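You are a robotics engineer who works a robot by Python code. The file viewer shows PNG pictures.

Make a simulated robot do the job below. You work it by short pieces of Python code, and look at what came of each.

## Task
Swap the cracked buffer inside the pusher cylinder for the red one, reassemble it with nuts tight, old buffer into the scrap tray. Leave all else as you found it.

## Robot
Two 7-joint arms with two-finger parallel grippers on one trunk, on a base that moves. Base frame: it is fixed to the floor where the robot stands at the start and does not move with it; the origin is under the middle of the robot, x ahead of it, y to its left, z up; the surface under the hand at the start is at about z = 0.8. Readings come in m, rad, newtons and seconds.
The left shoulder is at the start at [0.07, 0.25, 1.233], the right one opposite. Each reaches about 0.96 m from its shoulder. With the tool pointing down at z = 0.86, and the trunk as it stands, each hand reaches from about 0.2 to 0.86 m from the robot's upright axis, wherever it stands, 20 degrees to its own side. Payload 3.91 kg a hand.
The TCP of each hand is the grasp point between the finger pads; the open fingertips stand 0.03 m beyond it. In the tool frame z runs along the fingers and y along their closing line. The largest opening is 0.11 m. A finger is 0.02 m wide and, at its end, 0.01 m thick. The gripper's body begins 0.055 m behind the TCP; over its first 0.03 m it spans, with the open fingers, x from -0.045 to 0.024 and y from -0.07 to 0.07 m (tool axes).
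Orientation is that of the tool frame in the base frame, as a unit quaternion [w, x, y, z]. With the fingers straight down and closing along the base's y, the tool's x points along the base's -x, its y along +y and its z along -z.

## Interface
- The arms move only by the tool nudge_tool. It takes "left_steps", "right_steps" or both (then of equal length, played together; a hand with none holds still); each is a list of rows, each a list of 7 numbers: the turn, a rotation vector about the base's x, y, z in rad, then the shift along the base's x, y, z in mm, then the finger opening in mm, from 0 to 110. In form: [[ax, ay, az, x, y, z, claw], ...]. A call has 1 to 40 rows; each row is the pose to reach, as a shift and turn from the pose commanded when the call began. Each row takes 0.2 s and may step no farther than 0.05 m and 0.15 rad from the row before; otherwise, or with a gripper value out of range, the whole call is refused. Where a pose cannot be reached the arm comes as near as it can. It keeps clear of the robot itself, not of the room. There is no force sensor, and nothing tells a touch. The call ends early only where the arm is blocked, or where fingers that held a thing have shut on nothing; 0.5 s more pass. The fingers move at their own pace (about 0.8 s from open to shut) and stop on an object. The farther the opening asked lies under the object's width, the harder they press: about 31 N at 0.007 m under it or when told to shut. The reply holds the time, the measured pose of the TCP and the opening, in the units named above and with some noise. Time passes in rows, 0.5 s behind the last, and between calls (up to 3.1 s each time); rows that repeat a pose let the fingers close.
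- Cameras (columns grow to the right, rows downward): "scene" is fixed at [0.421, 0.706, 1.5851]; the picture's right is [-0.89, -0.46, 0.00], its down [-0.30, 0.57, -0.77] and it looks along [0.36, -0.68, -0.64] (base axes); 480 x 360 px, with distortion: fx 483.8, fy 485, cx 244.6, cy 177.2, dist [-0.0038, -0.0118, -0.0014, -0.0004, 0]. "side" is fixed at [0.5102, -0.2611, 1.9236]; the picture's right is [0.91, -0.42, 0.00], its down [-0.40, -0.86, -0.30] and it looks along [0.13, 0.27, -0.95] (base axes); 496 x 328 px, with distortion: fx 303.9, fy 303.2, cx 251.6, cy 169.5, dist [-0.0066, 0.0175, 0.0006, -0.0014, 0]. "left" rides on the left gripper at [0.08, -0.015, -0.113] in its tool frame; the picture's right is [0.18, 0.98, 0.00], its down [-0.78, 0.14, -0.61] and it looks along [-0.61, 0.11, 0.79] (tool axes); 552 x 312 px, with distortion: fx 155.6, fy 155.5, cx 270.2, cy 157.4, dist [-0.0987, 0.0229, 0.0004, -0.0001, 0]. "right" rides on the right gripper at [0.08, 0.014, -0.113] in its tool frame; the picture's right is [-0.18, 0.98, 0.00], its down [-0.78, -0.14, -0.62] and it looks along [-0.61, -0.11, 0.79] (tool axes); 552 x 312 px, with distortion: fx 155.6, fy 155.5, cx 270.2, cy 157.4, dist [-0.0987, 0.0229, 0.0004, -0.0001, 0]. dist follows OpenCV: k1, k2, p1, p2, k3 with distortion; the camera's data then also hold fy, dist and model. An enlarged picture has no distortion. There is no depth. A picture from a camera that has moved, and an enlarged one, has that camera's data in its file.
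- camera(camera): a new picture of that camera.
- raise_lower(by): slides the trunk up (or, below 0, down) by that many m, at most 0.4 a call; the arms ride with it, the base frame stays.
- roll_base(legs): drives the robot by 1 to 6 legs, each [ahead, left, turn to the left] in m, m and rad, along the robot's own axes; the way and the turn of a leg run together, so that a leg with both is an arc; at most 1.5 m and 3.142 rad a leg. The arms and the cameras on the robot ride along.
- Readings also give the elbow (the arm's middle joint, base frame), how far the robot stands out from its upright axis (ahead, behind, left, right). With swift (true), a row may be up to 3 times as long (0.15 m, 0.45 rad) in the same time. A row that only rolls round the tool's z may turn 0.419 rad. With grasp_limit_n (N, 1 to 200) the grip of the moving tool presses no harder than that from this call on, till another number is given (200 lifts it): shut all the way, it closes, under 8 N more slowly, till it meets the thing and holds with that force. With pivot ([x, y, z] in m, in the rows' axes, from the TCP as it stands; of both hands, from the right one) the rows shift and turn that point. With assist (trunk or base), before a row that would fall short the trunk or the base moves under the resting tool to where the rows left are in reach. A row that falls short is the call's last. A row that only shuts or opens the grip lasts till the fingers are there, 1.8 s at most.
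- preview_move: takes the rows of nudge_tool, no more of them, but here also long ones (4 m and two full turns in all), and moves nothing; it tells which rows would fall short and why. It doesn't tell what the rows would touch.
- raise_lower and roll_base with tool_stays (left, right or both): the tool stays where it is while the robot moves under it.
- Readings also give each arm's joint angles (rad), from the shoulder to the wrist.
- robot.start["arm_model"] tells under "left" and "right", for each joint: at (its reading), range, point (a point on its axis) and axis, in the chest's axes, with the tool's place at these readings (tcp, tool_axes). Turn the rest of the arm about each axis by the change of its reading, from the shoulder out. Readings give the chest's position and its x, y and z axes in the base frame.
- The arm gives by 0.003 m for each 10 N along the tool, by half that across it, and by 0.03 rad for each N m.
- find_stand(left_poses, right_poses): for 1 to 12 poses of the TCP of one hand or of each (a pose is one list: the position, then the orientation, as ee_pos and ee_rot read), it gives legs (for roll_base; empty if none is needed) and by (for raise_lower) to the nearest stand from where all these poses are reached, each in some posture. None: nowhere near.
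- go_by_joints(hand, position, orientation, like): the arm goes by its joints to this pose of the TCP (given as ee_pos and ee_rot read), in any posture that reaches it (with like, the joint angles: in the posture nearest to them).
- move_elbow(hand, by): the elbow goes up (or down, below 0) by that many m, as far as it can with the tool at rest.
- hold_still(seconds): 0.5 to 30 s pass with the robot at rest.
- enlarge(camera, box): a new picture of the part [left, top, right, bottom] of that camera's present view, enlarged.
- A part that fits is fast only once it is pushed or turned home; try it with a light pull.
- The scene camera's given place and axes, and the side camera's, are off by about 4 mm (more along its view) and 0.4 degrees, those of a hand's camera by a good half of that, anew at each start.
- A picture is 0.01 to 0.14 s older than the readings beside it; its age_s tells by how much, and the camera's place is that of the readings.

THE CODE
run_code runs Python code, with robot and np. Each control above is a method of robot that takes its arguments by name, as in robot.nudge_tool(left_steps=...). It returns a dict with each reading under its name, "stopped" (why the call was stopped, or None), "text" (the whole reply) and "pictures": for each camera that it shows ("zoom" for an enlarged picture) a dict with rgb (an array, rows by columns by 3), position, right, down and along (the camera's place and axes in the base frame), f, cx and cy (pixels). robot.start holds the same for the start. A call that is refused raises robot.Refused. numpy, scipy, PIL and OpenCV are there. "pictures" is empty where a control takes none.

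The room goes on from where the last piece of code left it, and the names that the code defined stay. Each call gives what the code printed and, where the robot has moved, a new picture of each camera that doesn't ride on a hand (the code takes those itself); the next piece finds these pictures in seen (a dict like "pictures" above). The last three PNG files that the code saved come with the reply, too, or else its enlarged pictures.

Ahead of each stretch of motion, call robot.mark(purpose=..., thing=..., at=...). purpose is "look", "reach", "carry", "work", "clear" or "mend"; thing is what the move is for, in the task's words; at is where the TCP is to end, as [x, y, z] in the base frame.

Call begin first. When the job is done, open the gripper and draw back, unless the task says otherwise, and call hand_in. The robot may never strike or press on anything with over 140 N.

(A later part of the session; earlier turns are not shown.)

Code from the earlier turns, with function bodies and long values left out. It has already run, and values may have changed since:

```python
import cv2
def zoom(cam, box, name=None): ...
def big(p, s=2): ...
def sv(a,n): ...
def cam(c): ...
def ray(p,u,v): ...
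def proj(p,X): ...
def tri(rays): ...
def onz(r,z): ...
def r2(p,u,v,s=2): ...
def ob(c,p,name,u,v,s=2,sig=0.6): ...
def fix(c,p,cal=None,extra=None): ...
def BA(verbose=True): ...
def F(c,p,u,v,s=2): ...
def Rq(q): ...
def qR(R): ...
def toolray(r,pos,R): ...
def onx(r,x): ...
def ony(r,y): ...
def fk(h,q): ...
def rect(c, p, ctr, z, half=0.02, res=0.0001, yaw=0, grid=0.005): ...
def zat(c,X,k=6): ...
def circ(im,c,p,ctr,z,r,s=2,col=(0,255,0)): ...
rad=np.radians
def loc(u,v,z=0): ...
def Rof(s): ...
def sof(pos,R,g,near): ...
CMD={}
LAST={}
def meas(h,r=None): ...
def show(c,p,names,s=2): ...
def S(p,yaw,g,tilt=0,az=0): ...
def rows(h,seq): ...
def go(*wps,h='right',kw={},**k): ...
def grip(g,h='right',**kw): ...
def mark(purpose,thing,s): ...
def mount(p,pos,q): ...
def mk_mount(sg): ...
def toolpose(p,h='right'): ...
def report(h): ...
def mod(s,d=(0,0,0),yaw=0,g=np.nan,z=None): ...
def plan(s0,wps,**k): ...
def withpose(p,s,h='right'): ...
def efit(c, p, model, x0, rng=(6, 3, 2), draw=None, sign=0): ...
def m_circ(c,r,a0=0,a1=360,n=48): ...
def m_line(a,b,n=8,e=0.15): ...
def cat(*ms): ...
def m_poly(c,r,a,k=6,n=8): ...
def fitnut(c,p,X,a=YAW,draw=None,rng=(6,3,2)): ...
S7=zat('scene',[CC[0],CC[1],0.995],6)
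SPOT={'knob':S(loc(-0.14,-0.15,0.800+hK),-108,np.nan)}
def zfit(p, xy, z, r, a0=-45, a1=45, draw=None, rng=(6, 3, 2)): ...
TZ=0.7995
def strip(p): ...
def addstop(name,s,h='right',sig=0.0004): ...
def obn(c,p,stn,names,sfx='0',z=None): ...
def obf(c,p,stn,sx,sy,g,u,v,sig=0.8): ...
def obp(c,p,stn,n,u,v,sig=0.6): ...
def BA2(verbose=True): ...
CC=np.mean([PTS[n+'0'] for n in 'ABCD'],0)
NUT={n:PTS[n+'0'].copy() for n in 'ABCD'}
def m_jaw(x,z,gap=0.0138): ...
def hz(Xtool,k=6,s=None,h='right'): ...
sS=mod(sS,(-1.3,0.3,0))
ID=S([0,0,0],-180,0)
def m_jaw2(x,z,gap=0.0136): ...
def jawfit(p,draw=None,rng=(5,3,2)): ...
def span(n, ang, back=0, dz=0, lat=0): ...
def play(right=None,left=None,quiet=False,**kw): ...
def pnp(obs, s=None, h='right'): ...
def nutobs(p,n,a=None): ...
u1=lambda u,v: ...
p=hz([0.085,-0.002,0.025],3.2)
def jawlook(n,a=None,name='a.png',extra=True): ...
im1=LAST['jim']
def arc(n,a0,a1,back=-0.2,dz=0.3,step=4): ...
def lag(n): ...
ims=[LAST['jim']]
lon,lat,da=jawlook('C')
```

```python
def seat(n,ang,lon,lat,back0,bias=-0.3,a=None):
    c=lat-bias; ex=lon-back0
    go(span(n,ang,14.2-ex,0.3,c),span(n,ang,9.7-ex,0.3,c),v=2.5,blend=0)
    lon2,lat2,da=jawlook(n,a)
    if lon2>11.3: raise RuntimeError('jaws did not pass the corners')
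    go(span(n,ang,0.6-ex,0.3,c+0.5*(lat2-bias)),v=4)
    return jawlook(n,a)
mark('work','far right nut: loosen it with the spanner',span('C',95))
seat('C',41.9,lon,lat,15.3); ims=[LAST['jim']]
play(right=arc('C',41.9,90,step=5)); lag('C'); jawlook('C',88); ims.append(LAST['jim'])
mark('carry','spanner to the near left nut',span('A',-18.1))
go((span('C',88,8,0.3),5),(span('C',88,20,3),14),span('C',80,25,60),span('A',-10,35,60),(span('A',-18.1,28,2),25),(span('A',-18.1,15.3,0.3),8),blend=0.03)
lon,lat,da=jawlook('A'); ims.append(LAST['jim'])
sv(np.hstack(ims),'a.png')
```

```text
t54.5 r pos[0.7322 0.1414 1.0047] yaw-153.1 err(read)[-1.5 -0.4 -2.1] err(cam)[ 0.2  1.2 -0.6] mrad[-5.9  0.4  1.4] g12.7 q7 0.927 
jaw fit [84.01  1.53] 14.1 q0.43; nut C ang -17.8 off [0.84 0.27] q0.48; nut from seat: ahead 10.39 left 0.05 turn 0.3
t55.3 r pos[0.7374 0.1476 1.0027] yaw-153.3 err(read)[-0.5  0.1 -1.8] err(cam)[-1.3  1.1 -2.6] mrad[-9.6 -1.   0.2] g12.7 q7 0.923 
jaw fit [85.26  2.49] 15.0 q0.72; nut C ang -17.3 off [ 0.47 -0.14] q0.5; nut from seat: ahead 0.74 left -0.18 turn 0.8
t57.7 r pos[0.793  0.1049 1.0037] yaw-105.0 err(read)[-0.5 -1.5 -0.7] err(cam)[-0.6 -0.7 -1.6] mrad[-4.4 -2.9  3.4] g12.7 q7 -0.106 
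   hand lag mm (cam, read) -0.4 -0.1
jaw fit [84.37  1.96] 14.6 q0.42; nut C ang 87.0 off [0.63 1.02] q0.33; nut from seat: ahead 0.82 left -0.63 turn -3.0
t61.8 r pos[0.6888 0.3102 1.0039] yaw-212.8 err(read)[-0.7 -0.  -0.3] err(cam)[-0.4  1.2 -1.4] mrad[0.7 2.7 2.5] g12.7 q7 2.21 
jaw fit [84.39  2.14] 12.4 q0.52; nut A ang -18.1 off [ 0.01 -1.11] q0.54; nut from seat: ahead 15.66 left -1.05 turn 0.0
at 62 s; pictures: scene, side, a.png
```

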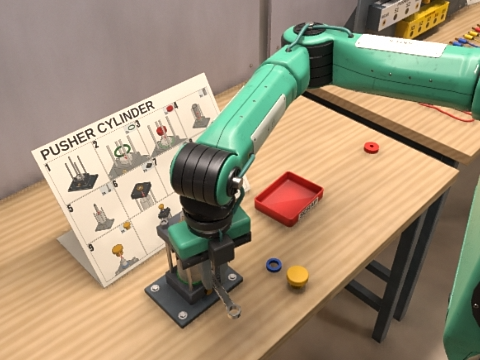

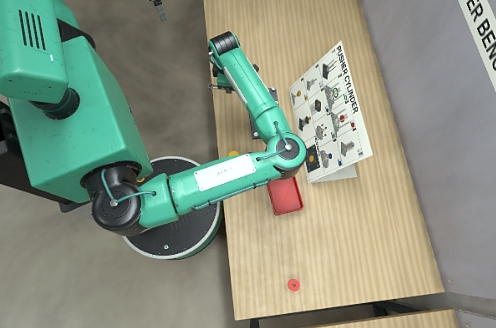

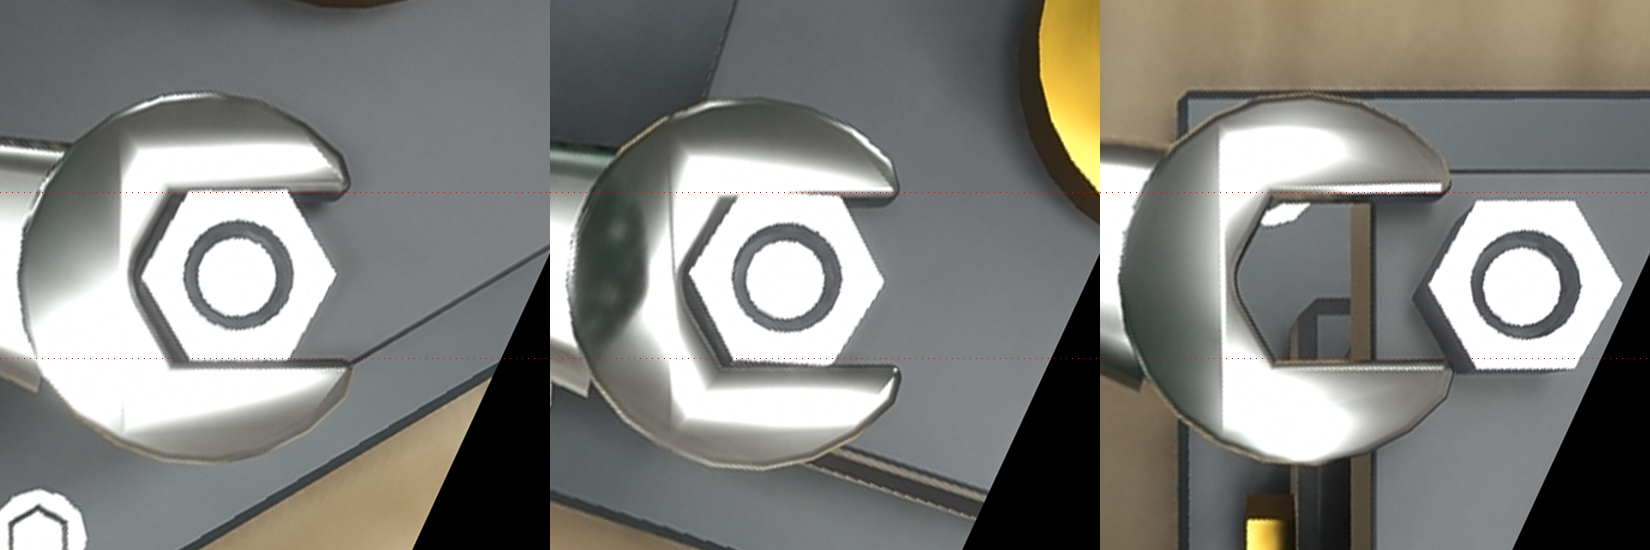

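```python
mark('work','near left nut: loosen it with the spanner',span('A',30))
seat('A',-18.1,lon,lat,15.3); ims=[LAST['jim']]
play(right=arc('A',-18.1,30,step=5)); lag('A'); jawlook('A',27); ims.append(LAST['jim'])
mark('carry','spanner to the far left nut',span('B',-78.1))
go((span('A',28,8,0.3),5),(span('A',28,24,3),14),span('A',0,28,22),mod(span('A',-35,25,22),(25,5,0)),span('B',-70,32,15),(span('B',-78.1,25,1),20),(span('B',-78.1,15.3,0.3),8),blend=0.03)
lon,lat,da=jawlook('B'); ims.append(LAST['jim'])
sv(np.hstack(ims),'a.png')
```

```text
t62.7 r pos[0.6944 0.3068 1.005 ] yaw-212.9 err(read)[-0.6  0.9 -0.7] err(cam)[-0.2  0.3 -0.3] mrad[-0.9  1.8  4.9] g12.7 q7 2.194 
jaw fit [84.42  2.11] 10.7 q0.49; nut A ang -17.9 off [ 0.32 -1.13] q0.4; nut from seat: ahead 10.00 left -0.22 turn 0.2
t63.5 r pos[0.7026 0.3041 1.0035] yaw-212.8 err(read)[-1.4  0.2 -1.6] err(cam)[-0.7  0.5 -1.8] mrad[-0.1  2.5  4.6] g12.7 q7 2.169 
jaw fit [84.52  2.28] 13.7 q0.45; nut A ang -18.1 off [ 0.31 -1.3 ] q0.5; nut from seat: ahead 0.95 left -0.42 turn 0.0
t66.1 r pos[0.695  0.2366 1.0041] yaw-165.1 err(read)[-2.1 -0.1 -2. ] err(cam)[-0.2  0.4 -1.2] mrad[-7.3 -5.1  0.4] g12.7 q7 1.333 
   hand lag mm (cam, read) -0.4 -0.4
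jaw fit [83.68  2.18] 14.5 q0.52; nut A ang 27.9 off [0.89 0.4 ] q0.48; nut from seat: ahead 0.77 left -0.10 turn -2.1
t69.9 r pos[0.8268 0.3421 1.004 ] yaw-272.9 err(read)[-1.2  0.7 -1.4] err(cam)[-2.8  0.4 -1.3] mrad[-2.1  1.8  0. ] g12.6 q7 2.878 
jaw fit [84.53  2.39] 14.4 q0.47; nut B ang -18.3 off [ 1.17 -1.06] q0.56; nut from seat: ahead 16.58 left 0.92 turn -0.2
at 70 s; pictures: scene, side, a.png
```

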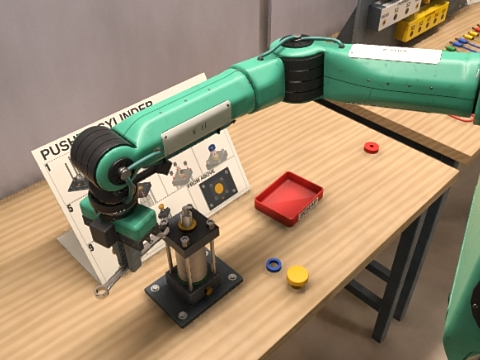

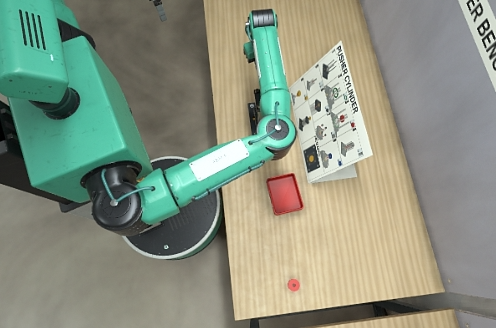

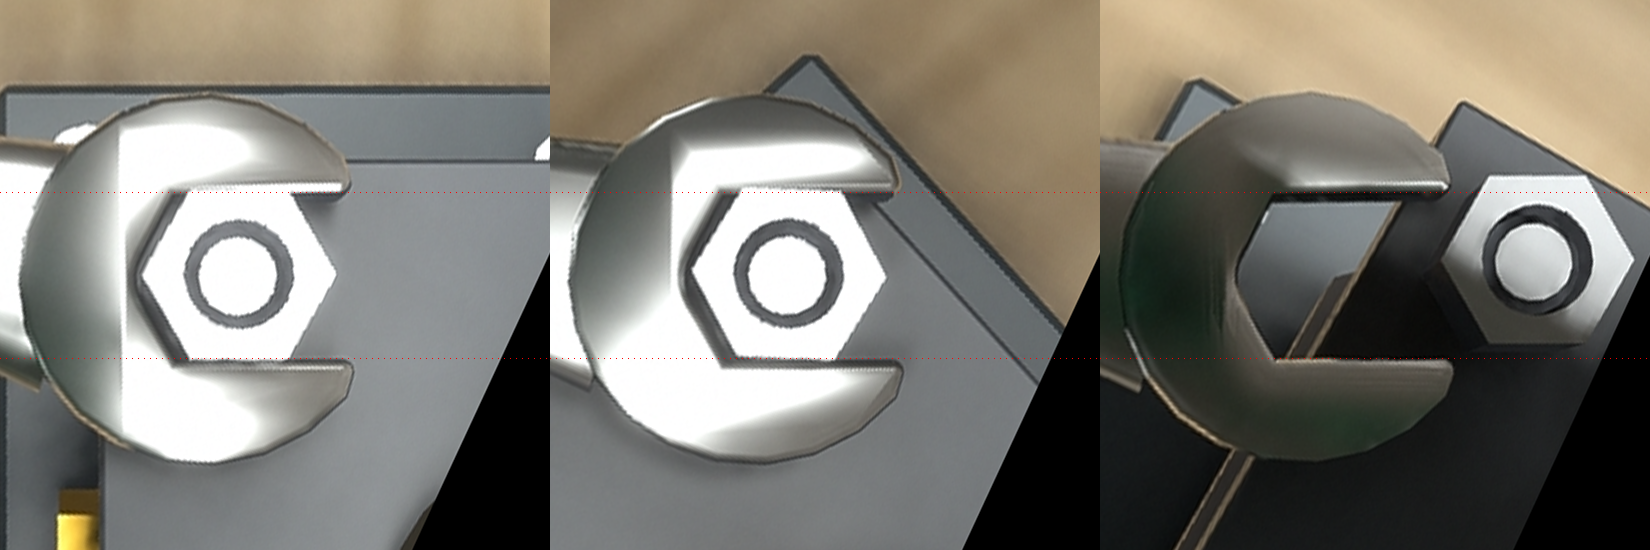

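```python
mark('work','far left nut: loosen it with the spanner',span('B',-31))
seat('B',-78.1,lon,lat,15.3,bias=-0.2); ims=[LAST['jim']]
play(right=arc('B',-78.1,-31,back=-0.4,step=5)); lag('B'); jawlook('B',-34); ims.append(LAST['jim'])
sS2=mod(sS,(-5,0,0.8),yaw=18)
mark('carry','spanner: lay it back on the bench',sS2)
go((span('B',-33,8,0.3),5),(span('B',-33,20,3),14),span('B',-33,26,55),S(loc(-0.125,-0.02,1.05),-238,np.nan),mod(sS2,z=0.90),(mod(sS2,(0,0,15)),25),(sS2,5),blend=0.05)
jawlook('B'); ims.append(LAST['jim'])
sv(np.hstack(ims),'a.png'); sv(big(zat('scene',sS2[:3]-[0,0,.02],5)),'b.png')
```

```text
t71.2 r pos[0.8301 0.3342 1.0043] yaw-273.0 err(read)[-2.5 -0.1 -1. ] err(cam)[-2. -1. -1.] mrad[-3.1  0.   1.3] g12.6 q7 2.873 
jaw fit [84.6  2.5] 17.7 q0.39; nut B ang -17.5 off [ 1.36 -0.4 ] q0.69; nut from seat: ahead 9.09 left 0.12 turn 0.6
t72.0 r pos[0.8315 0.3265 1.0042] yaw-272.9 err(read)[-2.8  0.6 -1.2] err(cam)[-2.6  0.2 -1.1] mrad[-1.1  2.   0.8] g12.6 q7 2.868 
jaw fit [84.27  2.33] 14.2 q0.4; nut B ang -19.3 off [ 0.96 -0.13] q0.4; nut from seat: ahead -0.36 left -0.37 turn -1.2
t74.4 r pos[0.7705 0.3012 1.0038] yaw-226.1 err(read)[-1.6 -0.1 -1.7] err(cam)[-0.3  0.2 -1.5] mrad[-7.4  1.1  3.1] g12.6 q7 2.224 
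   hand lag mm (cam, read) 0.1 1.2
jaw fit [85.28  3.06] 12.0 q0.44; nut B ang -33.4 off [ 1.28 -0.67] q0.5; nut from seat: ahead 1.05 left 0.08 turn -2.4
t78.9 r pos[ 0.6092 -0.0509  0.8297] yaw-264.6 err(read)[-1.7 -0.4 -1. ] err(cam)[-0.5 -0.5 -1.4] mrad[-3.2  2.3 -2.3] g12.6 q7 2.73 
jaw fit [84.28  2.6 ] 15.9 q0.47; nut B ang -18.1 off [0. 0.] q0.0; nut from seat: ahead -280.03 left 328.23 turn -8.4
at 79 s; pictures: scene, side, a.png, b.png
```

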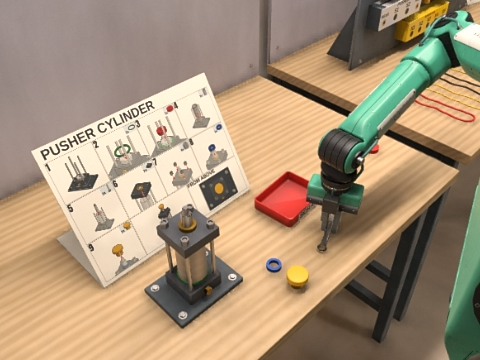

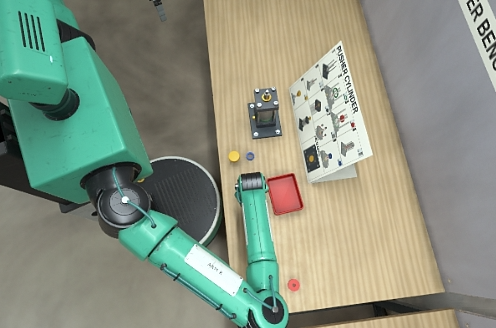

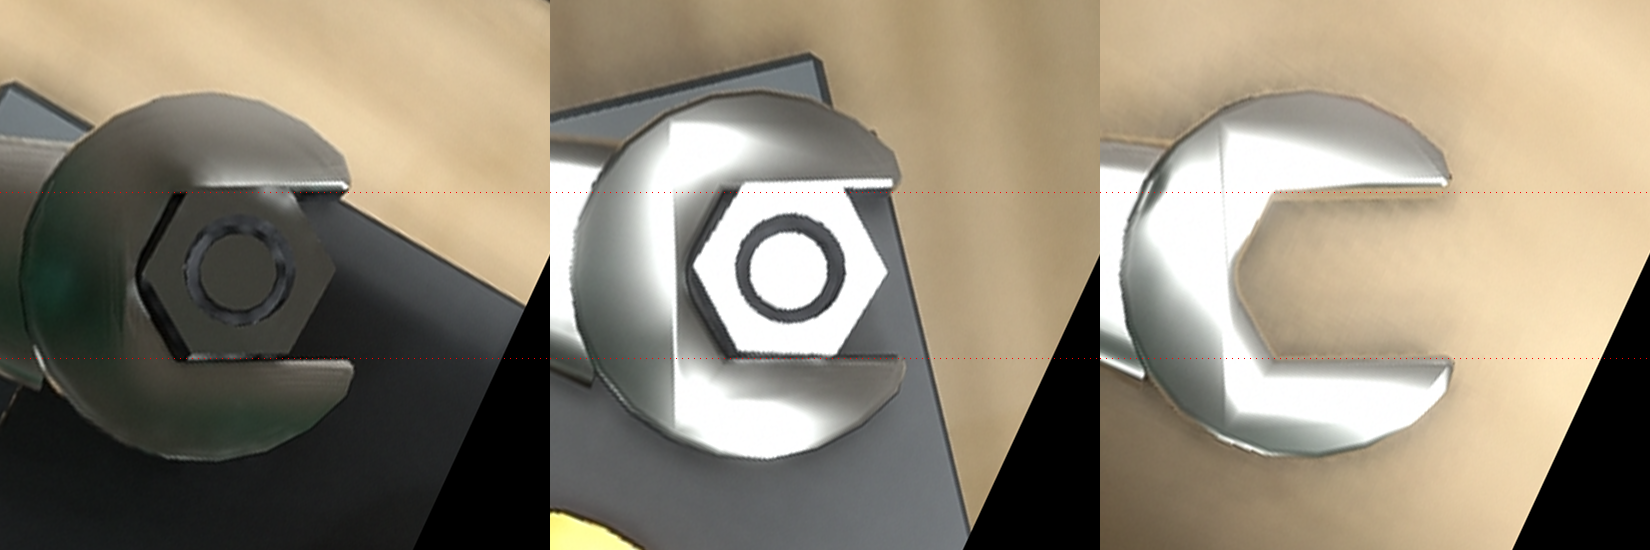

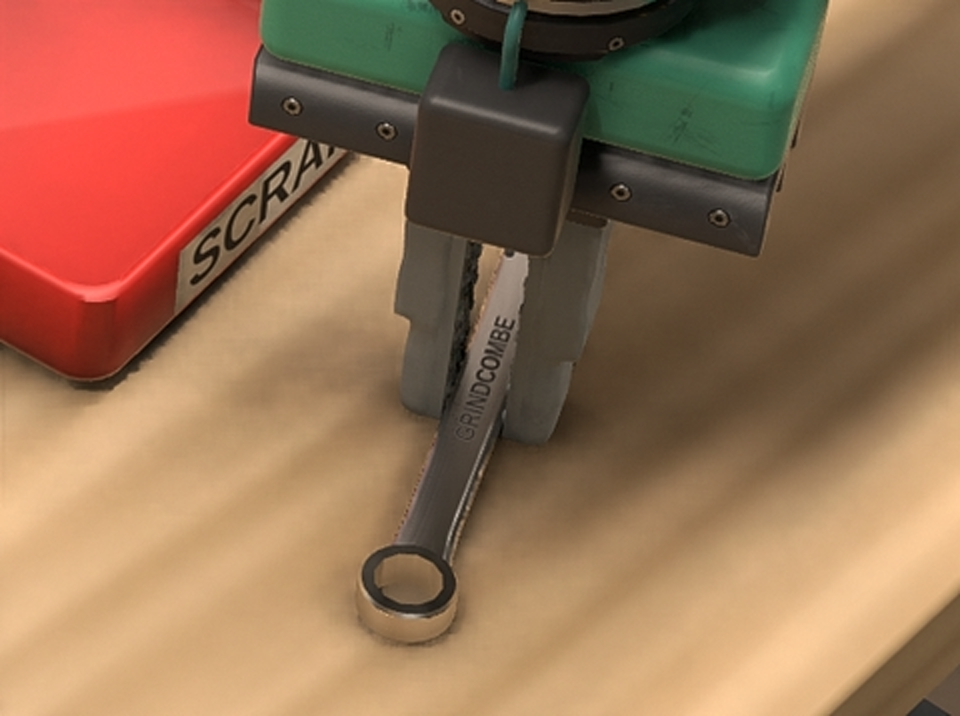

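```python
CMD['right'][:4]+=[-.00075,.0003,-.0004,-.0045]
sS2=mod(CMD['right'])
S14=zat('scene',[CC[0],CC[1],0.99],6)
def nutz(p,n,z0,a0,draw=None):
    d=fix('scene',p)['position'][:2]-NUT[n][:2]; d/=np.linalg.norm(d); best=None
    for dz in (0,1,-1,2,-2):
        x,ql=efit('scene',p,lambda x:m_poly([NUT[n][0]+x[0]*d[1],NUT[n][1]-x[0]*d[0],x[1]],0.0075,x[2]),[0,z0+dz/1000,rad(a0)],rng=(4,2))
        if best is None or ql>best[1]: best=(x,ql)
    x,ql=best; return round((x[1]-NUT[n][2])*1000,2),round(np.degrees(x[2]),1),round(x[0]*1000,2),ql
ANG={'A':27.9,'B':-33.4,'C':87,'D':42.9}
for n in 'ABCD':
    z=nutz(S14,n,NUT[n][2],ANG[n]); print(n,nutz(S7,n,NUT[n][2],-18),z); ANG[n]=z[1]
mark('clear','spanner',mod(sS2,(0,0,40)))
grip(22)
sN=S([NUT['D'][0],NUT['D'][1],1.0045],ANG['D']-300,np.nan)
mark('reach','near right nut',sN)
go(mod(sS2,z=0.88),S(loc(-0.10,-0.12,1.05),-258,np.nan),mod(sN,z=1.055),(mod(sN,(0,0,14)),20),blend=0.05)
def nutlook(n,z=None,a=None,name='a.png'):
    p=hz([0.005,0,0.03],5); X=NUT[n].copy()
    if z is not None: X[2]=z
    im=big(p); x,ql=fitnut('right',p,X,a=rad(ANG[n] if a is None else a),draw=im)
    print('nut',n,'off',np.round((x[:2]-X[:2])*1000,2),'ang',round(np.degrees(x[2]),1),'q',ql)
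    if name: sv(im,name)
    return (x[:2]-X[:2])*1000,np.degrees(x[2]),ql
o,a,ql=nutlook('D'); sv(big(zat('scene',NUT['D'],6)),'b.png')
```

```text
A (np.float64(0.04), np.float64(-18.3), np.float64(-0.03), 1.0) (np.float64(0.15), np.float64(28.1), np.float64(-0.02), 1.0)
B (np.float64(0.03), np.float64(-18.2), np.float64(0.05), 0.96) (np.float64(0.13), np.float64(-32.9), np.float64(0.06), 0.88)
C (np.float64(-0.04), np.float64(-17.1), np.float64(0.03), 0.69) (np.float64(0.13), np.float64(86.4), np.float64(0.05), 0.79)
D (np.float64(0.01), np.float64(-17.8), np.float64(0.02), 0.9) (np.float64(0.14), np.float64(42.7), np.float64(-0.01), 0.94)
t79.4 r pos[ 0.6091 -0.0508  0.8296] yaw-264.6 err(read)[-1.1 -0.6 -0.7] err(cam)[ 0.2 -0.7 -1.1] mrad[ 1.4  1.3 -0.6] g22.5 q7 2.73 
t82.8 r pos[0.7579 0.207  1.0177] yaw-257.0 err(read)[-0.2  2.  -2.6] err(cam)[ 0.2  1.5 -0.8] mrad[ 4.5 -2.  -3.6] g22.5 q7 2.752 
nut D off [-0.18 -0.66] ang 42.9 q 0.6
at 83 s; pictures: scene, side, a.png, b.png
```

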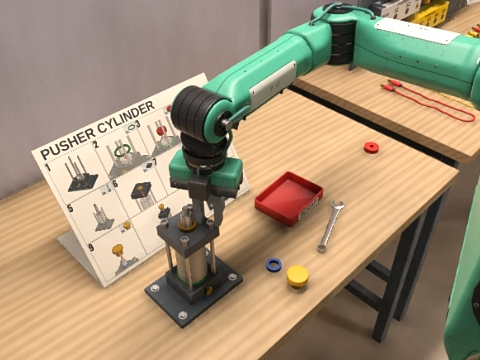

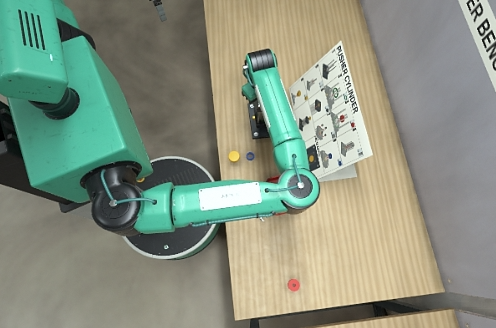

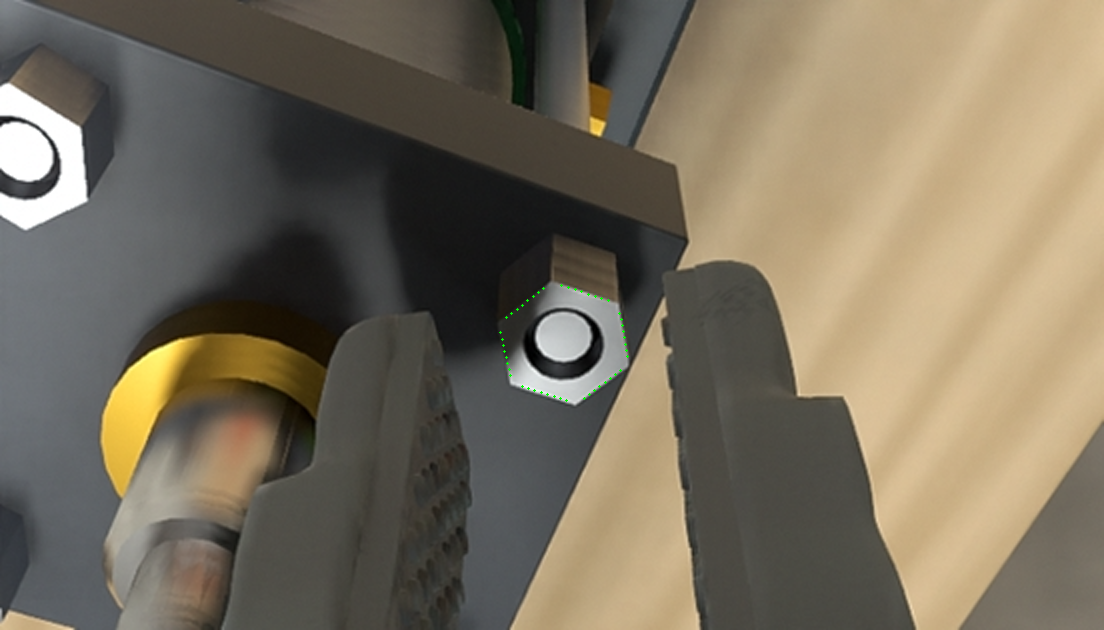

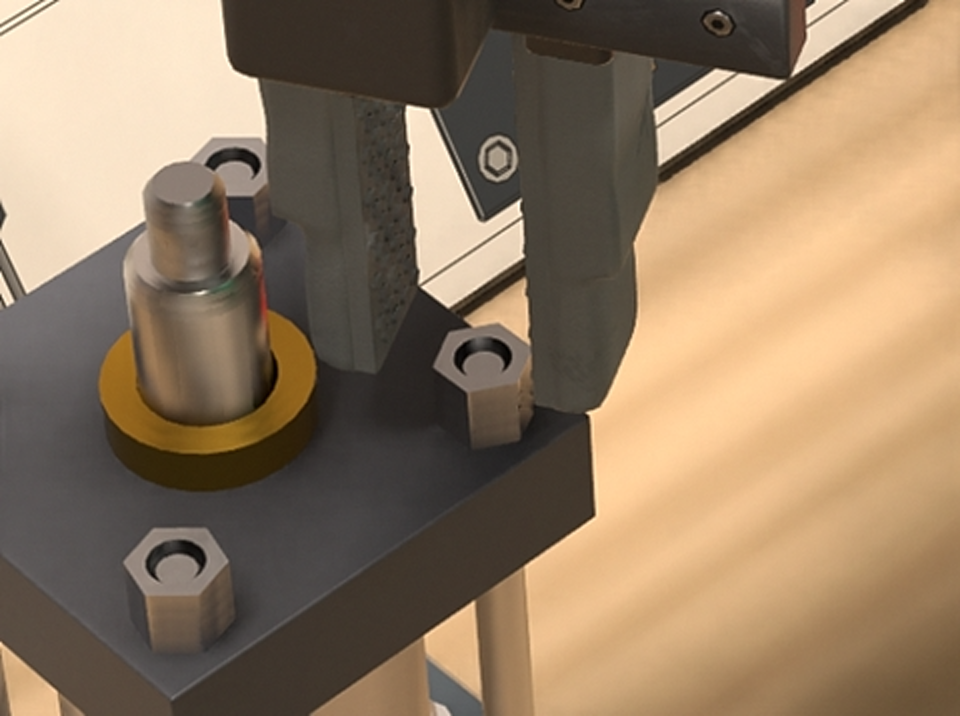

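```python
sN=mod(sN,(-0.1,-0.35,0))
go(mod(sN,g=19.5),v=8)
mark('work','near right nut: unscrew it',sN)
grip(0)
o,a,ql=nutlook('D',name='a.png')
def roll(deg,dz=0,s=None):
    s=CMD['right'] if s is None else s
    tot=abs(rad(deg)); n=1
    while True:
        w=np.minimum(1,np.minimum(np.arange(1,n+1),np.arange(n,0,-1))/2.0)
        if tot/w.sum()*w.max()<=0.41: break
        n+=1
    t=np.cumsum(w)/w.sum()
    return [mod(s,(0,0,dz*x),yaw=deg*x,g=s[6]) for x in t]
try: play(right=roll(300,1.0)); print('shift allowed')
except robot.Refused as ex:
    print(ex); play(right=roll(300))
o,a,ql=nutlook('D',z=NUT['D'][2]+0.0012,name='b.png'); p=zat('scene',NUT['D'],6); sv(big(p),'c.png'); print(nutz(p,'D',NUT['D'][2]+.001,42))
```

```text
t83.8 r pos[0.7568 0.2059 1.0037] yaw-257.1 err(read)[ 0.9  0.3 -1.4] err(cam)[-0.8  0.8 -0.8] mrad[ 2.9 -2.2 -2.5] g19.5 q7 2.749 
t84.4 r pos[0.7581 0.2059 1.0042] yaw-257.1 err(read)[-1.3 -0.7 -1.4] err(cam)[ 0.5  0.8 -0.3] mrad[ 4.2 -2.9 -1.5] g12.4 q7 2.747 
nut D off [ 0.05 -0.51] ang 43.0 q 0.42
Traceback (most recent call last):
  File "code46", line 16, in <module>
    try: play(right=roll(300,1.0)); print('shift allowed')
         ~~~~^^^^^^^^^^^^^^^^^^^^^
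  File "code35", line 10, in play
    if 'every row is in reach' not in t: raise RuntimeError('preview: '+t)
                                         ^^^^^^^^^^^^^^^^^^^^^^^^^^^^^^^^^
RuntimeError: preview: right hand would fall short: row 9, 10, 11, 12, 13, 14 (row 9: joint 3, 7 at its end (1 is at the shoulder); short by 0.002 m and 2.164 rad; another posture of the arm reaches the last pose; with assist the robot looks for a place from which the rows are in reach)
at 84 s; pictures: scene, side, a.png
```

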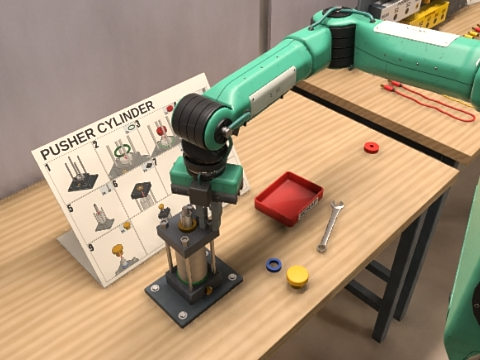

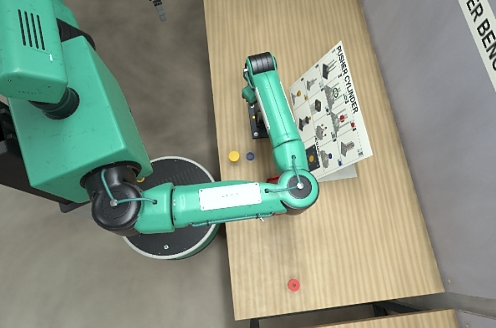

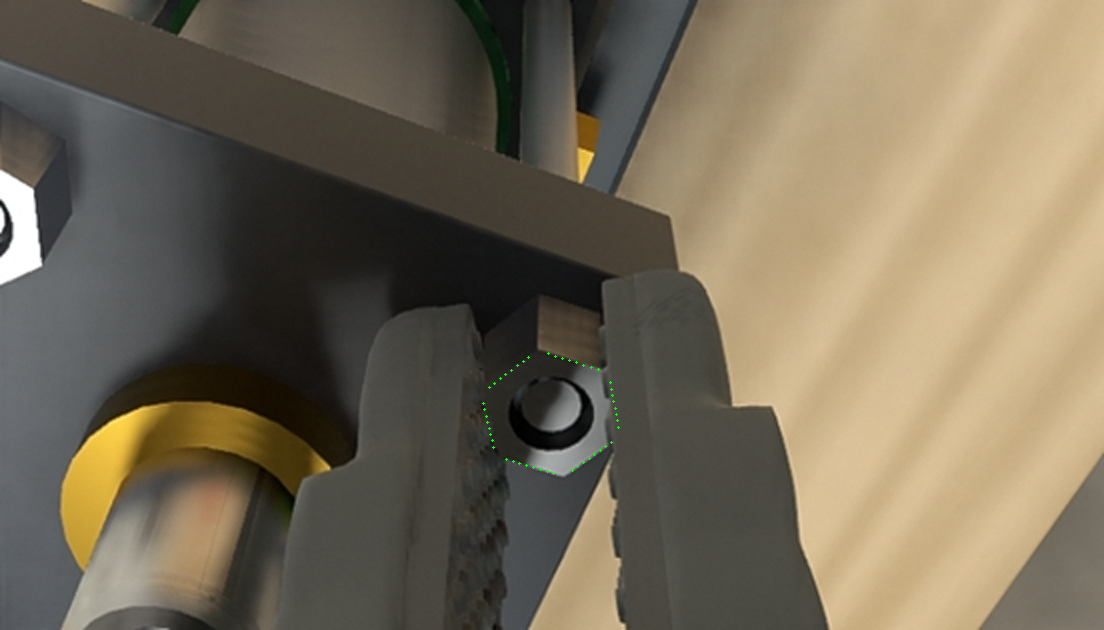

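```python
def rows(h,seq):
    s0=CMD[h]; Ri=Rof(s0).inv(); out=[]; prev=np.zeros(3)
    for s in seq:
        v=(Rof(s)*Ri).as_rotvec(); n=np.linalg.norm(v)
        if n>1e-6:
            v2=v*(1-2*np.pi/n)
            if np.linalg.norm(v2-prev)<np.linalg.norm(v-prev): v=v2
        prev=v; out.append([float(x) for x in np.r_[v,(s[:3]-s0[:3])*1000,np.clip(s[6],0,110)]])
    return out
try: play(right=roll(300,1.0)); print('shift allowed')
except robot.Refused as ex:
    print(ex); play(right=roll(300))
o,a,ql=nutlook('D',z=NUT['D'][2]+0.0012,name='b.png'); p=zat('scene',NUT['D'],6); sv(big(p),'c.png'); print(nutz(p,'D',NUT['D'][2]+.001,42))
```

```text
t87.6 r pos[0.7575 0.2045 1.0041] yaw43.0 err(read)[ 0.1  0.2 -0.9] err(cam)[-0.1 -0.6 -1.4] mrad[ 5.4  3.5 -3.4] g12.4 q7 -2.484 
shift allowed
nut D off [-0.28 -0.7 ] ang 43.0 q 0.77
(np.float64(1.0), np.float64(42.0), np.float64(0.0), 0.0)
at 88 s; pictures: scene, side, b.png, c.png
```

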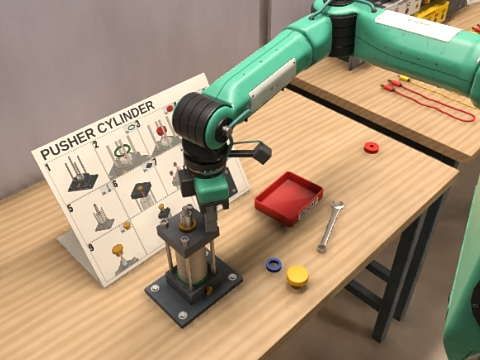

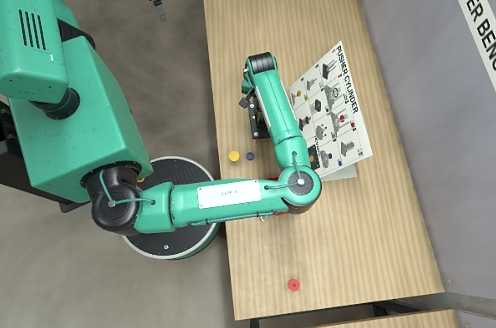

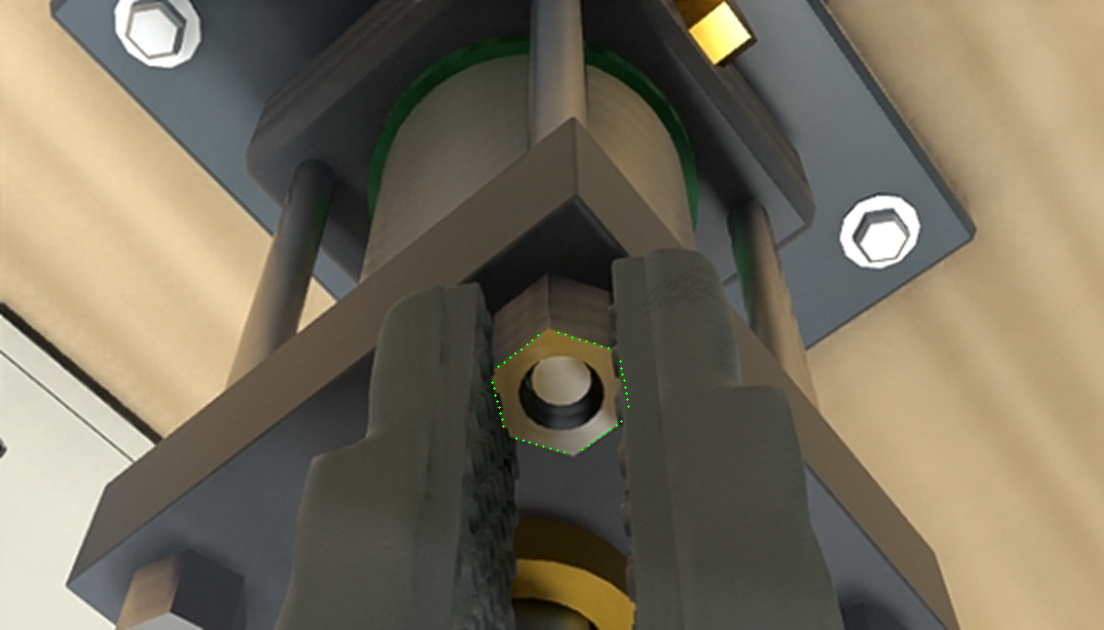

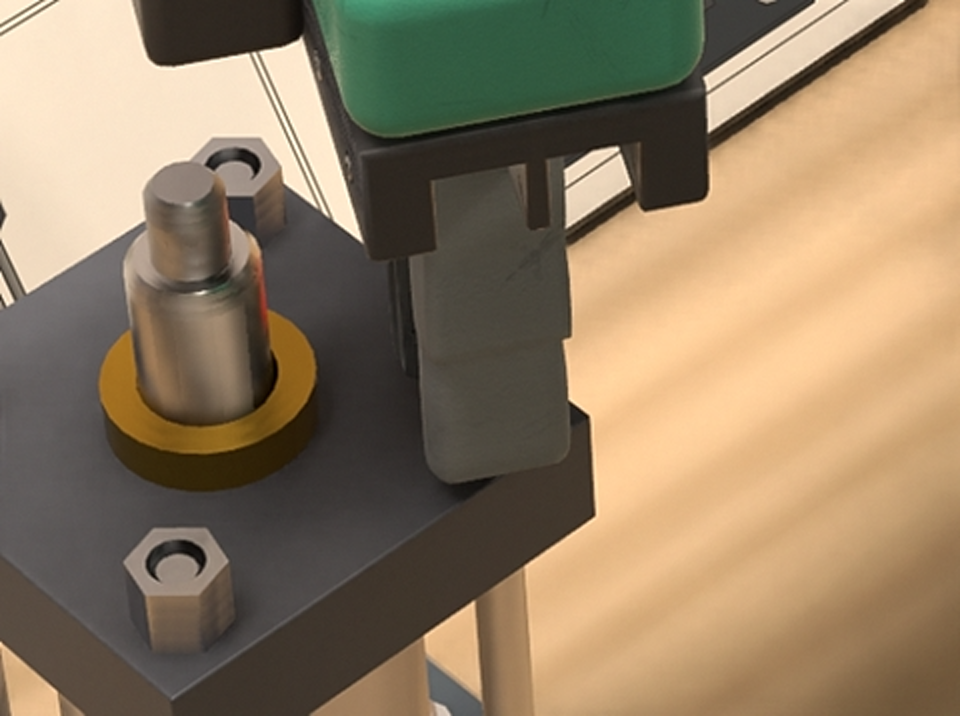

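```python
def shift(p0,p1,X,half=40):
    # picture shift (px) of the patch round X between two like enlargements
    u,v=np.round(proj(fix('scene',p0),X)[0]).astype(int)
    g=lambda p: cv2.GaussianBlur(cv2.cvtColor(p['rgb'],cv2.COLOR_RGB2GRAY).astype(np.float32),(0,0),0.8)
    a=g(p0); b=g(p1); u0,v0=max(0,u-half),max(0,v-half); t=a[v0:v+half,u0:u+half]
    r=cv2.matchTemplate(b,t,cv2.TM_CCOEFF_NORMED); _,mx,_,(i,j)=cv2.minMaxLoc(r)
    f=lambda a,b,c: 0.5*(a-c)/(a-2*b+c)
    try: return i+f(*r[j,i-1:i+2])-u0, j+f(*r[j-1:j+2,i])-v0, mx
    except Exception: return i-u0,j-v0,mx
def dzs(p0,p1,X,half=40):
    du,dv,mx=shift(p0,p1,X,half); q=fix('scene',p0); k=(proj(q,np.array(X)+[0,0,.001])-proj(q,X))[0]
    return round(float(dv/k[1]),2),round(float(mx),2)
XR=lambda n: NUT[n]+np.array([-0.03,0.03,0.085])
ENDS=[zat('scene',XR('D'),6)]
def backstroke(n,h,deg=-300):
    s=CMD['right']; grip(19.5,quiet=True)
    play(right=roll(deg,(sN[2]+h/1000-s[2])*1000),quiet=True)
H=1.2
for k in range(2):
    backstroke('D',H)
    p=zat('scene',NUT['D'],6); z=nutz(p,'D',NUT['D'][2]+H/1000,42.7); print('stroke',k+1,'height',z)
    H=z[0]; grip(0,quiet=True)
    play(right=roll(300,1.04+1.0)); H+=1.04
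    ENDS.append(zat('scene',XR('D'),6)); print('hand rise',dzs(ENDS[0],ENDS[-1],XR('D')))
o,a,ql=nutlook('D',z=NUT['D'][2]+H/1000,name='b.png'); sv(big(p),'a.png'); sv(np.hstack([e['rgb'] for e in ENDS]),'c.png')
```

```text
stroke 1 height (np.float64(1.19), np.float64(42.6), np.float64(0.06), 0.81)
t95.2 r pos[0.7563 0.2045 1.0058] yaw42.7 err(read)[-0.6 -0.8 -2.2] err(cam)[-1.3 -0.6 -2. ] mrad[ 0.5 -0.2 -1.2] g12.2 q7 -2.48 
hand rise (0.82, 0.98)
stroke 2 height (np.float64(2.24), np.float64(43.3), np.float64(0.04), 0.81)
t103.0 r pos[0.7566 0.2049 1.0062] yaw42.8 err(read)[-0.6 -0.3 -3.3] err(cam)[-1.  -0.2 -2.5] mrad[ 1.7 -0.5 -2.4] g11.9 q7 -2.48 
hand rise (0.7, 0.96)
nut D off [ 0.88 -0.01] ang 44.1 q 0.38
at 103 s; pictures: scene, side, b.png, a.png, c.png
```

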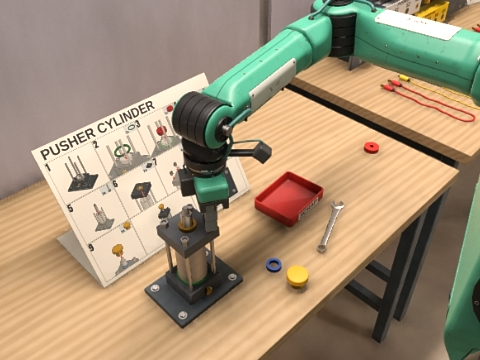

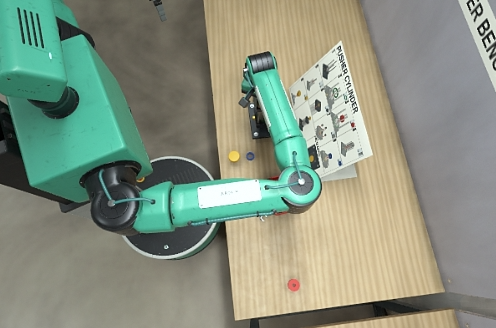

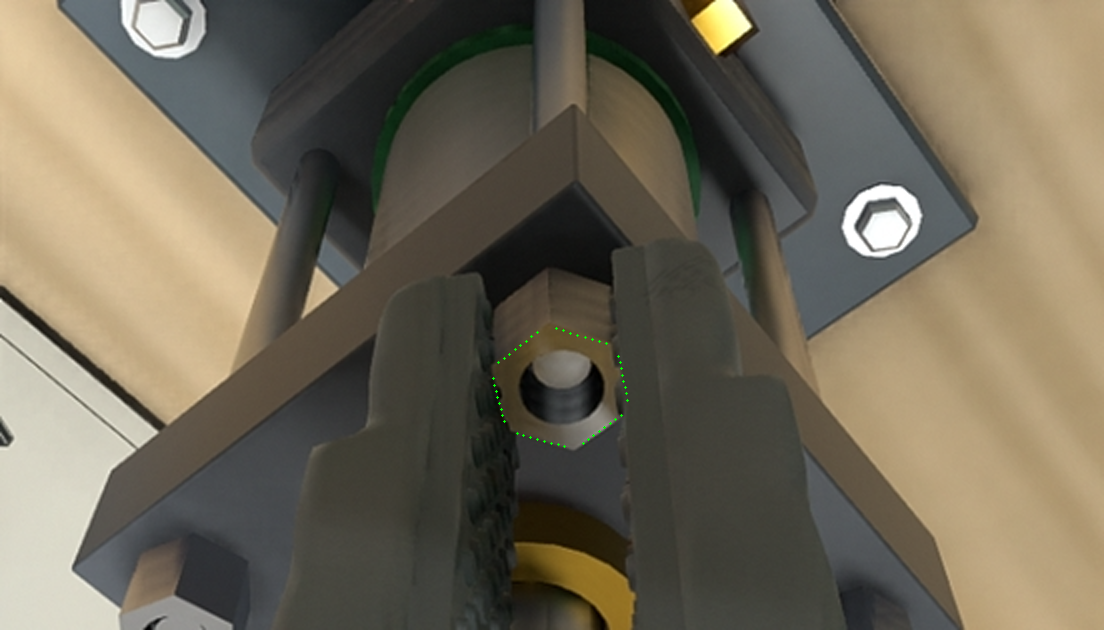

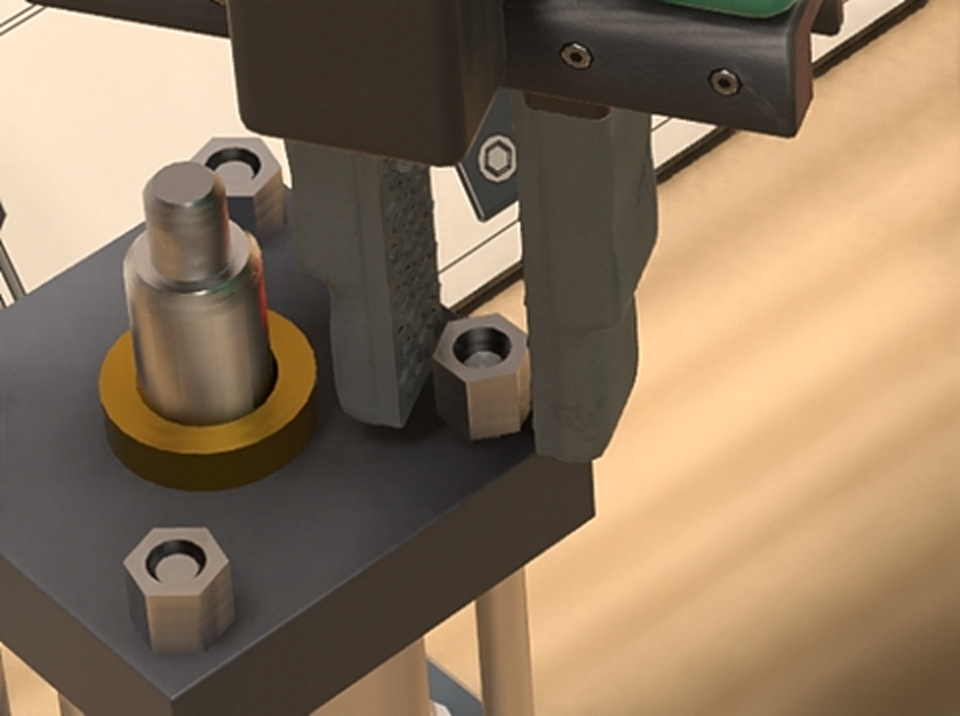

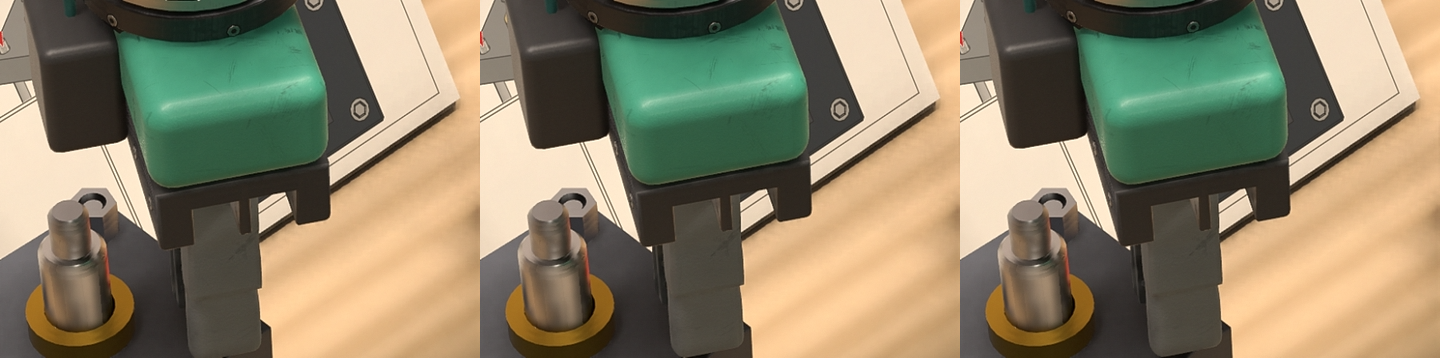

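```python
def zerr(): return ((LAST['right'][2]+meas('right')[2])/2-CMD['right'][2])*1000
for k in range(3):
    backstroke('D',H)
    p=zat('scene',NUT['D'],6); z=nutz(p,'D',NUT['D'][2]+H/1000,42.7); print('height',z)
    stall=z[0]<H-0.4
    H=z[0]; grip(0,quiet=True)
    if stall: print('stalled'); break
    play(right=roll(300,1.04+2.0)); H+=1.04
    ENDS.append(zat('scene',XR('D'),6)); d=dzs(ENDS[0],ENDS[-1],XR('D')); print('hand rise',d,'cmd rise',round((CMD['right'][2]-sN[2])*1000-1,2),'zerr',round(zerr(),2))
    if zerr()>-1.7: print('free?'); break
o,a,ql=nutlook('D',z=NUT['D'][2]+H/1000,name='b.png'); sv(big(p),'a.png')
```

```text
height (np.float64(3.26), np.float64(43.0), np.float64(0.04), 0.9)
t110.7 r pos[0.757  0.204  1.0067] yaw42.8 err(read)[-0.9  0.6 -3.2] err(cam)[-0.6 -1.1 -4.1] mrad[ 1.5 -2.3  2.4] g12.1 q7 -2.484 
hand rise (0.96, 0.93) cmd rise 5.32 zerr -3.65
height (np.float64(4.3), np.float64(42.9), np.float64(0.05), 0.79)
t118.4 r pos[0.7572 0.2045 1.0096] yaw42.8 err(read)[-0.2 -1.2 -1.4] err(cam)[-0.4 -0.6 -2.3] mrad[ 2.3 -2.6  3. ] g12.4 q7 -2.485 
hand rise (16.65, 0.87) cmd rise 6.34 zerr -1.85
height (np.float64(4.63), np.float64(42.8), np.float64(0.19), 0.92)
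stalled
nut D off [ 0.67 -0.67] ang 50.5 q 0.27
at 123 s; pictures: scene, side, b.png, a.png
```

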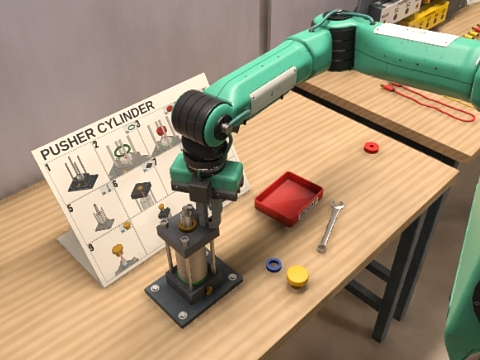

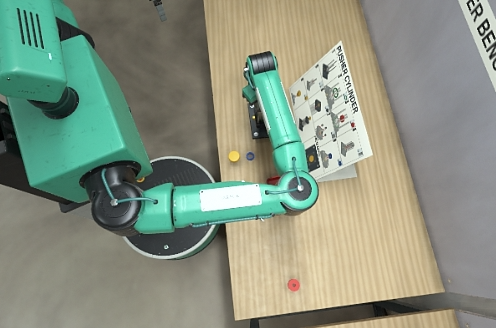

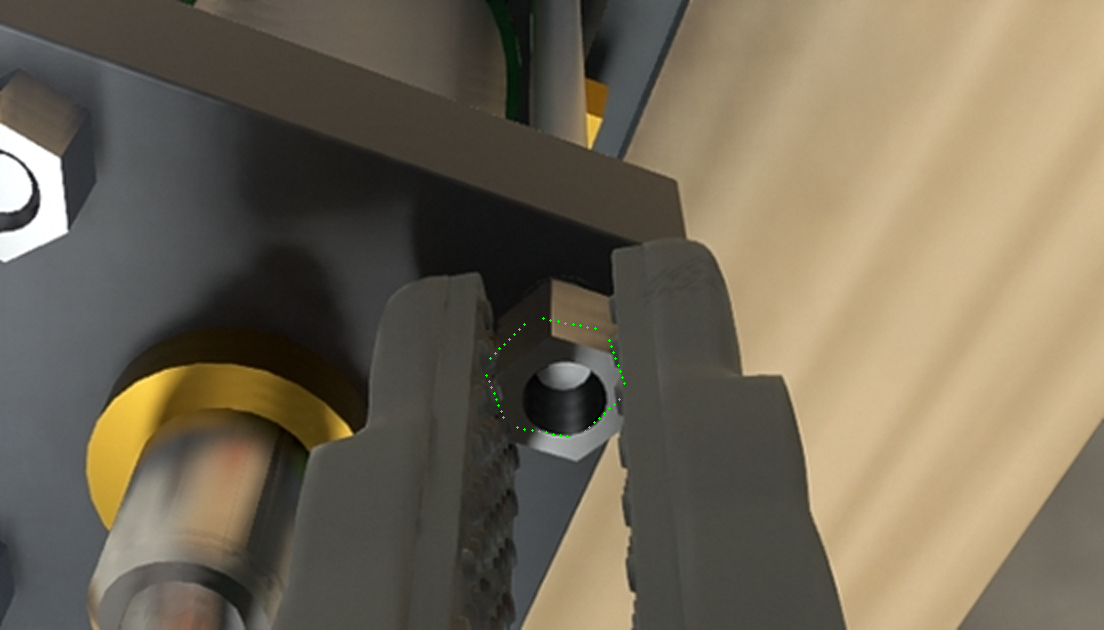

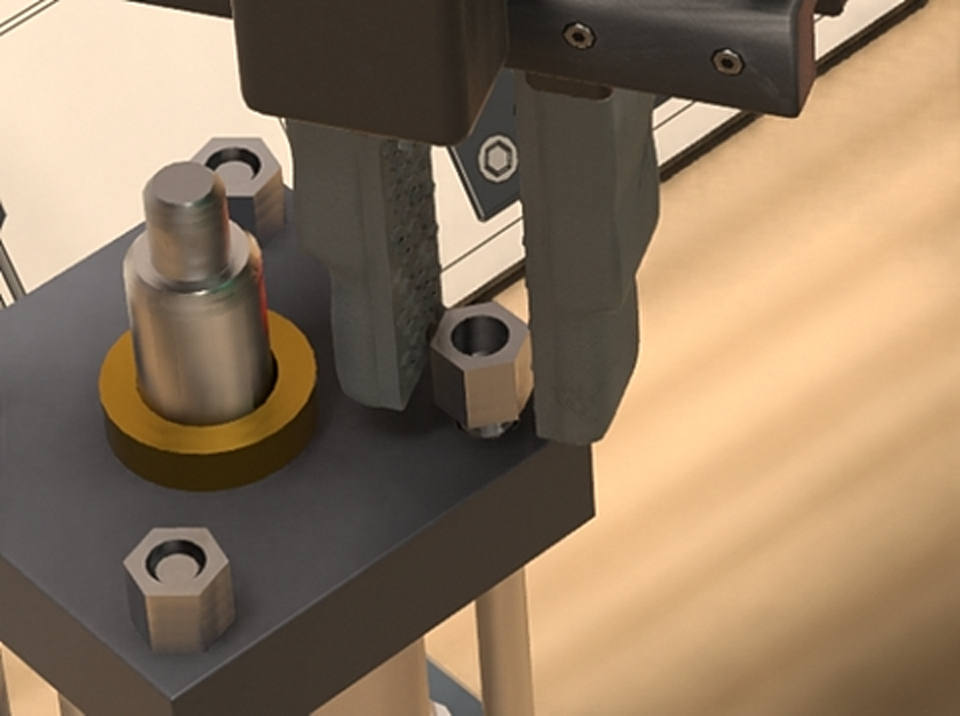

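```python
def inhand(name=None,z=None):
    # nut top in the hand's axes (x ahead to the camera, y left, mm), from the bore's rim
    p=withpose(hz([0.005,0,0.025],6),ID); z=-0.0214 if z is None else z; best=None
    for dx in (0,1,-1,2,-2):
        x,ql=efit('right',p,lambda x:cat(m_circ([x[0],x[1],z],0.0043,n=40),m_poly([x[0],x[1],z],0.0075,0,n=5)),[dx/1000,0],rng=(4,2))
        if best is None or ql>best[1]: best=(x,ql)
    im=big(p); x,ql=efit('right',p,lambda x:cat(m_circ([x[0],x[1],z],0.0043,n=40),m_poly([x[0],x[1],z],0.0075,0,n=5)),best[0],rng=(2,),draw=im)
    if name: sv(im,name)
    LAST['nim']=im; print('nut in hand',np.round(x*1000,2),ql); return x
inhand()
NSP={n:loc(-0.14,v) for n,v in zip('DCBA',(-0.075,-0.03,0.015,0.06))}
HN=sN[2]-(NUT['D'][2]-0.0122)
SPOT['D']=S([*NSP['D'][:2],TZ+HN+0.0002],np.degrees(CMD['right'][3]),np.nan)
mark('carry','near right nut: set it aside on the bench',SPOT['D'])
go(mod(CMD['right'],(0,0,4)),v=3); print(zerr())
assert zerr()>-3
go((mod(CMD['right'],(0,0,12)),8),mod(CMD['right'],z=1.045),mod(SPOT['D'],z=1.02),(mod(SPOT['D'],(0,0,14)),35),(SPOT['D'],5),blend=0.05)
inhand('a.png'); p0=zat('scene',SPOT['D'][:3]-[0,0,.02],6); sv(big(p0),'b.png')
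```

```text
nut in hand [-1.67  0.11] 0.69
t123.8 r pos[0.7581 0.2045 1.0128] yaw-257.4 err(read)[-0.8 -1.3 -0.9] err(cam)[ 0.5 -0.6 -1.1] mrad[-2.4 -0.3  3.4] g12.3 q7 2.749 
-0.9978966708701353
t126.8 r pos[0.6375 0.1955 0.8319] yaw-257.4 err(read)[-0.4 -0.3 -0.7] err(cam)[-0.4 -0.7 -1.4] mrad[-2.4 -1.2  2.8] g12.3 q7 2.909 
nut in hand [-1.71  0.12] 0.76
at 127 s; pictures: scene, side, a.png, b.png
```

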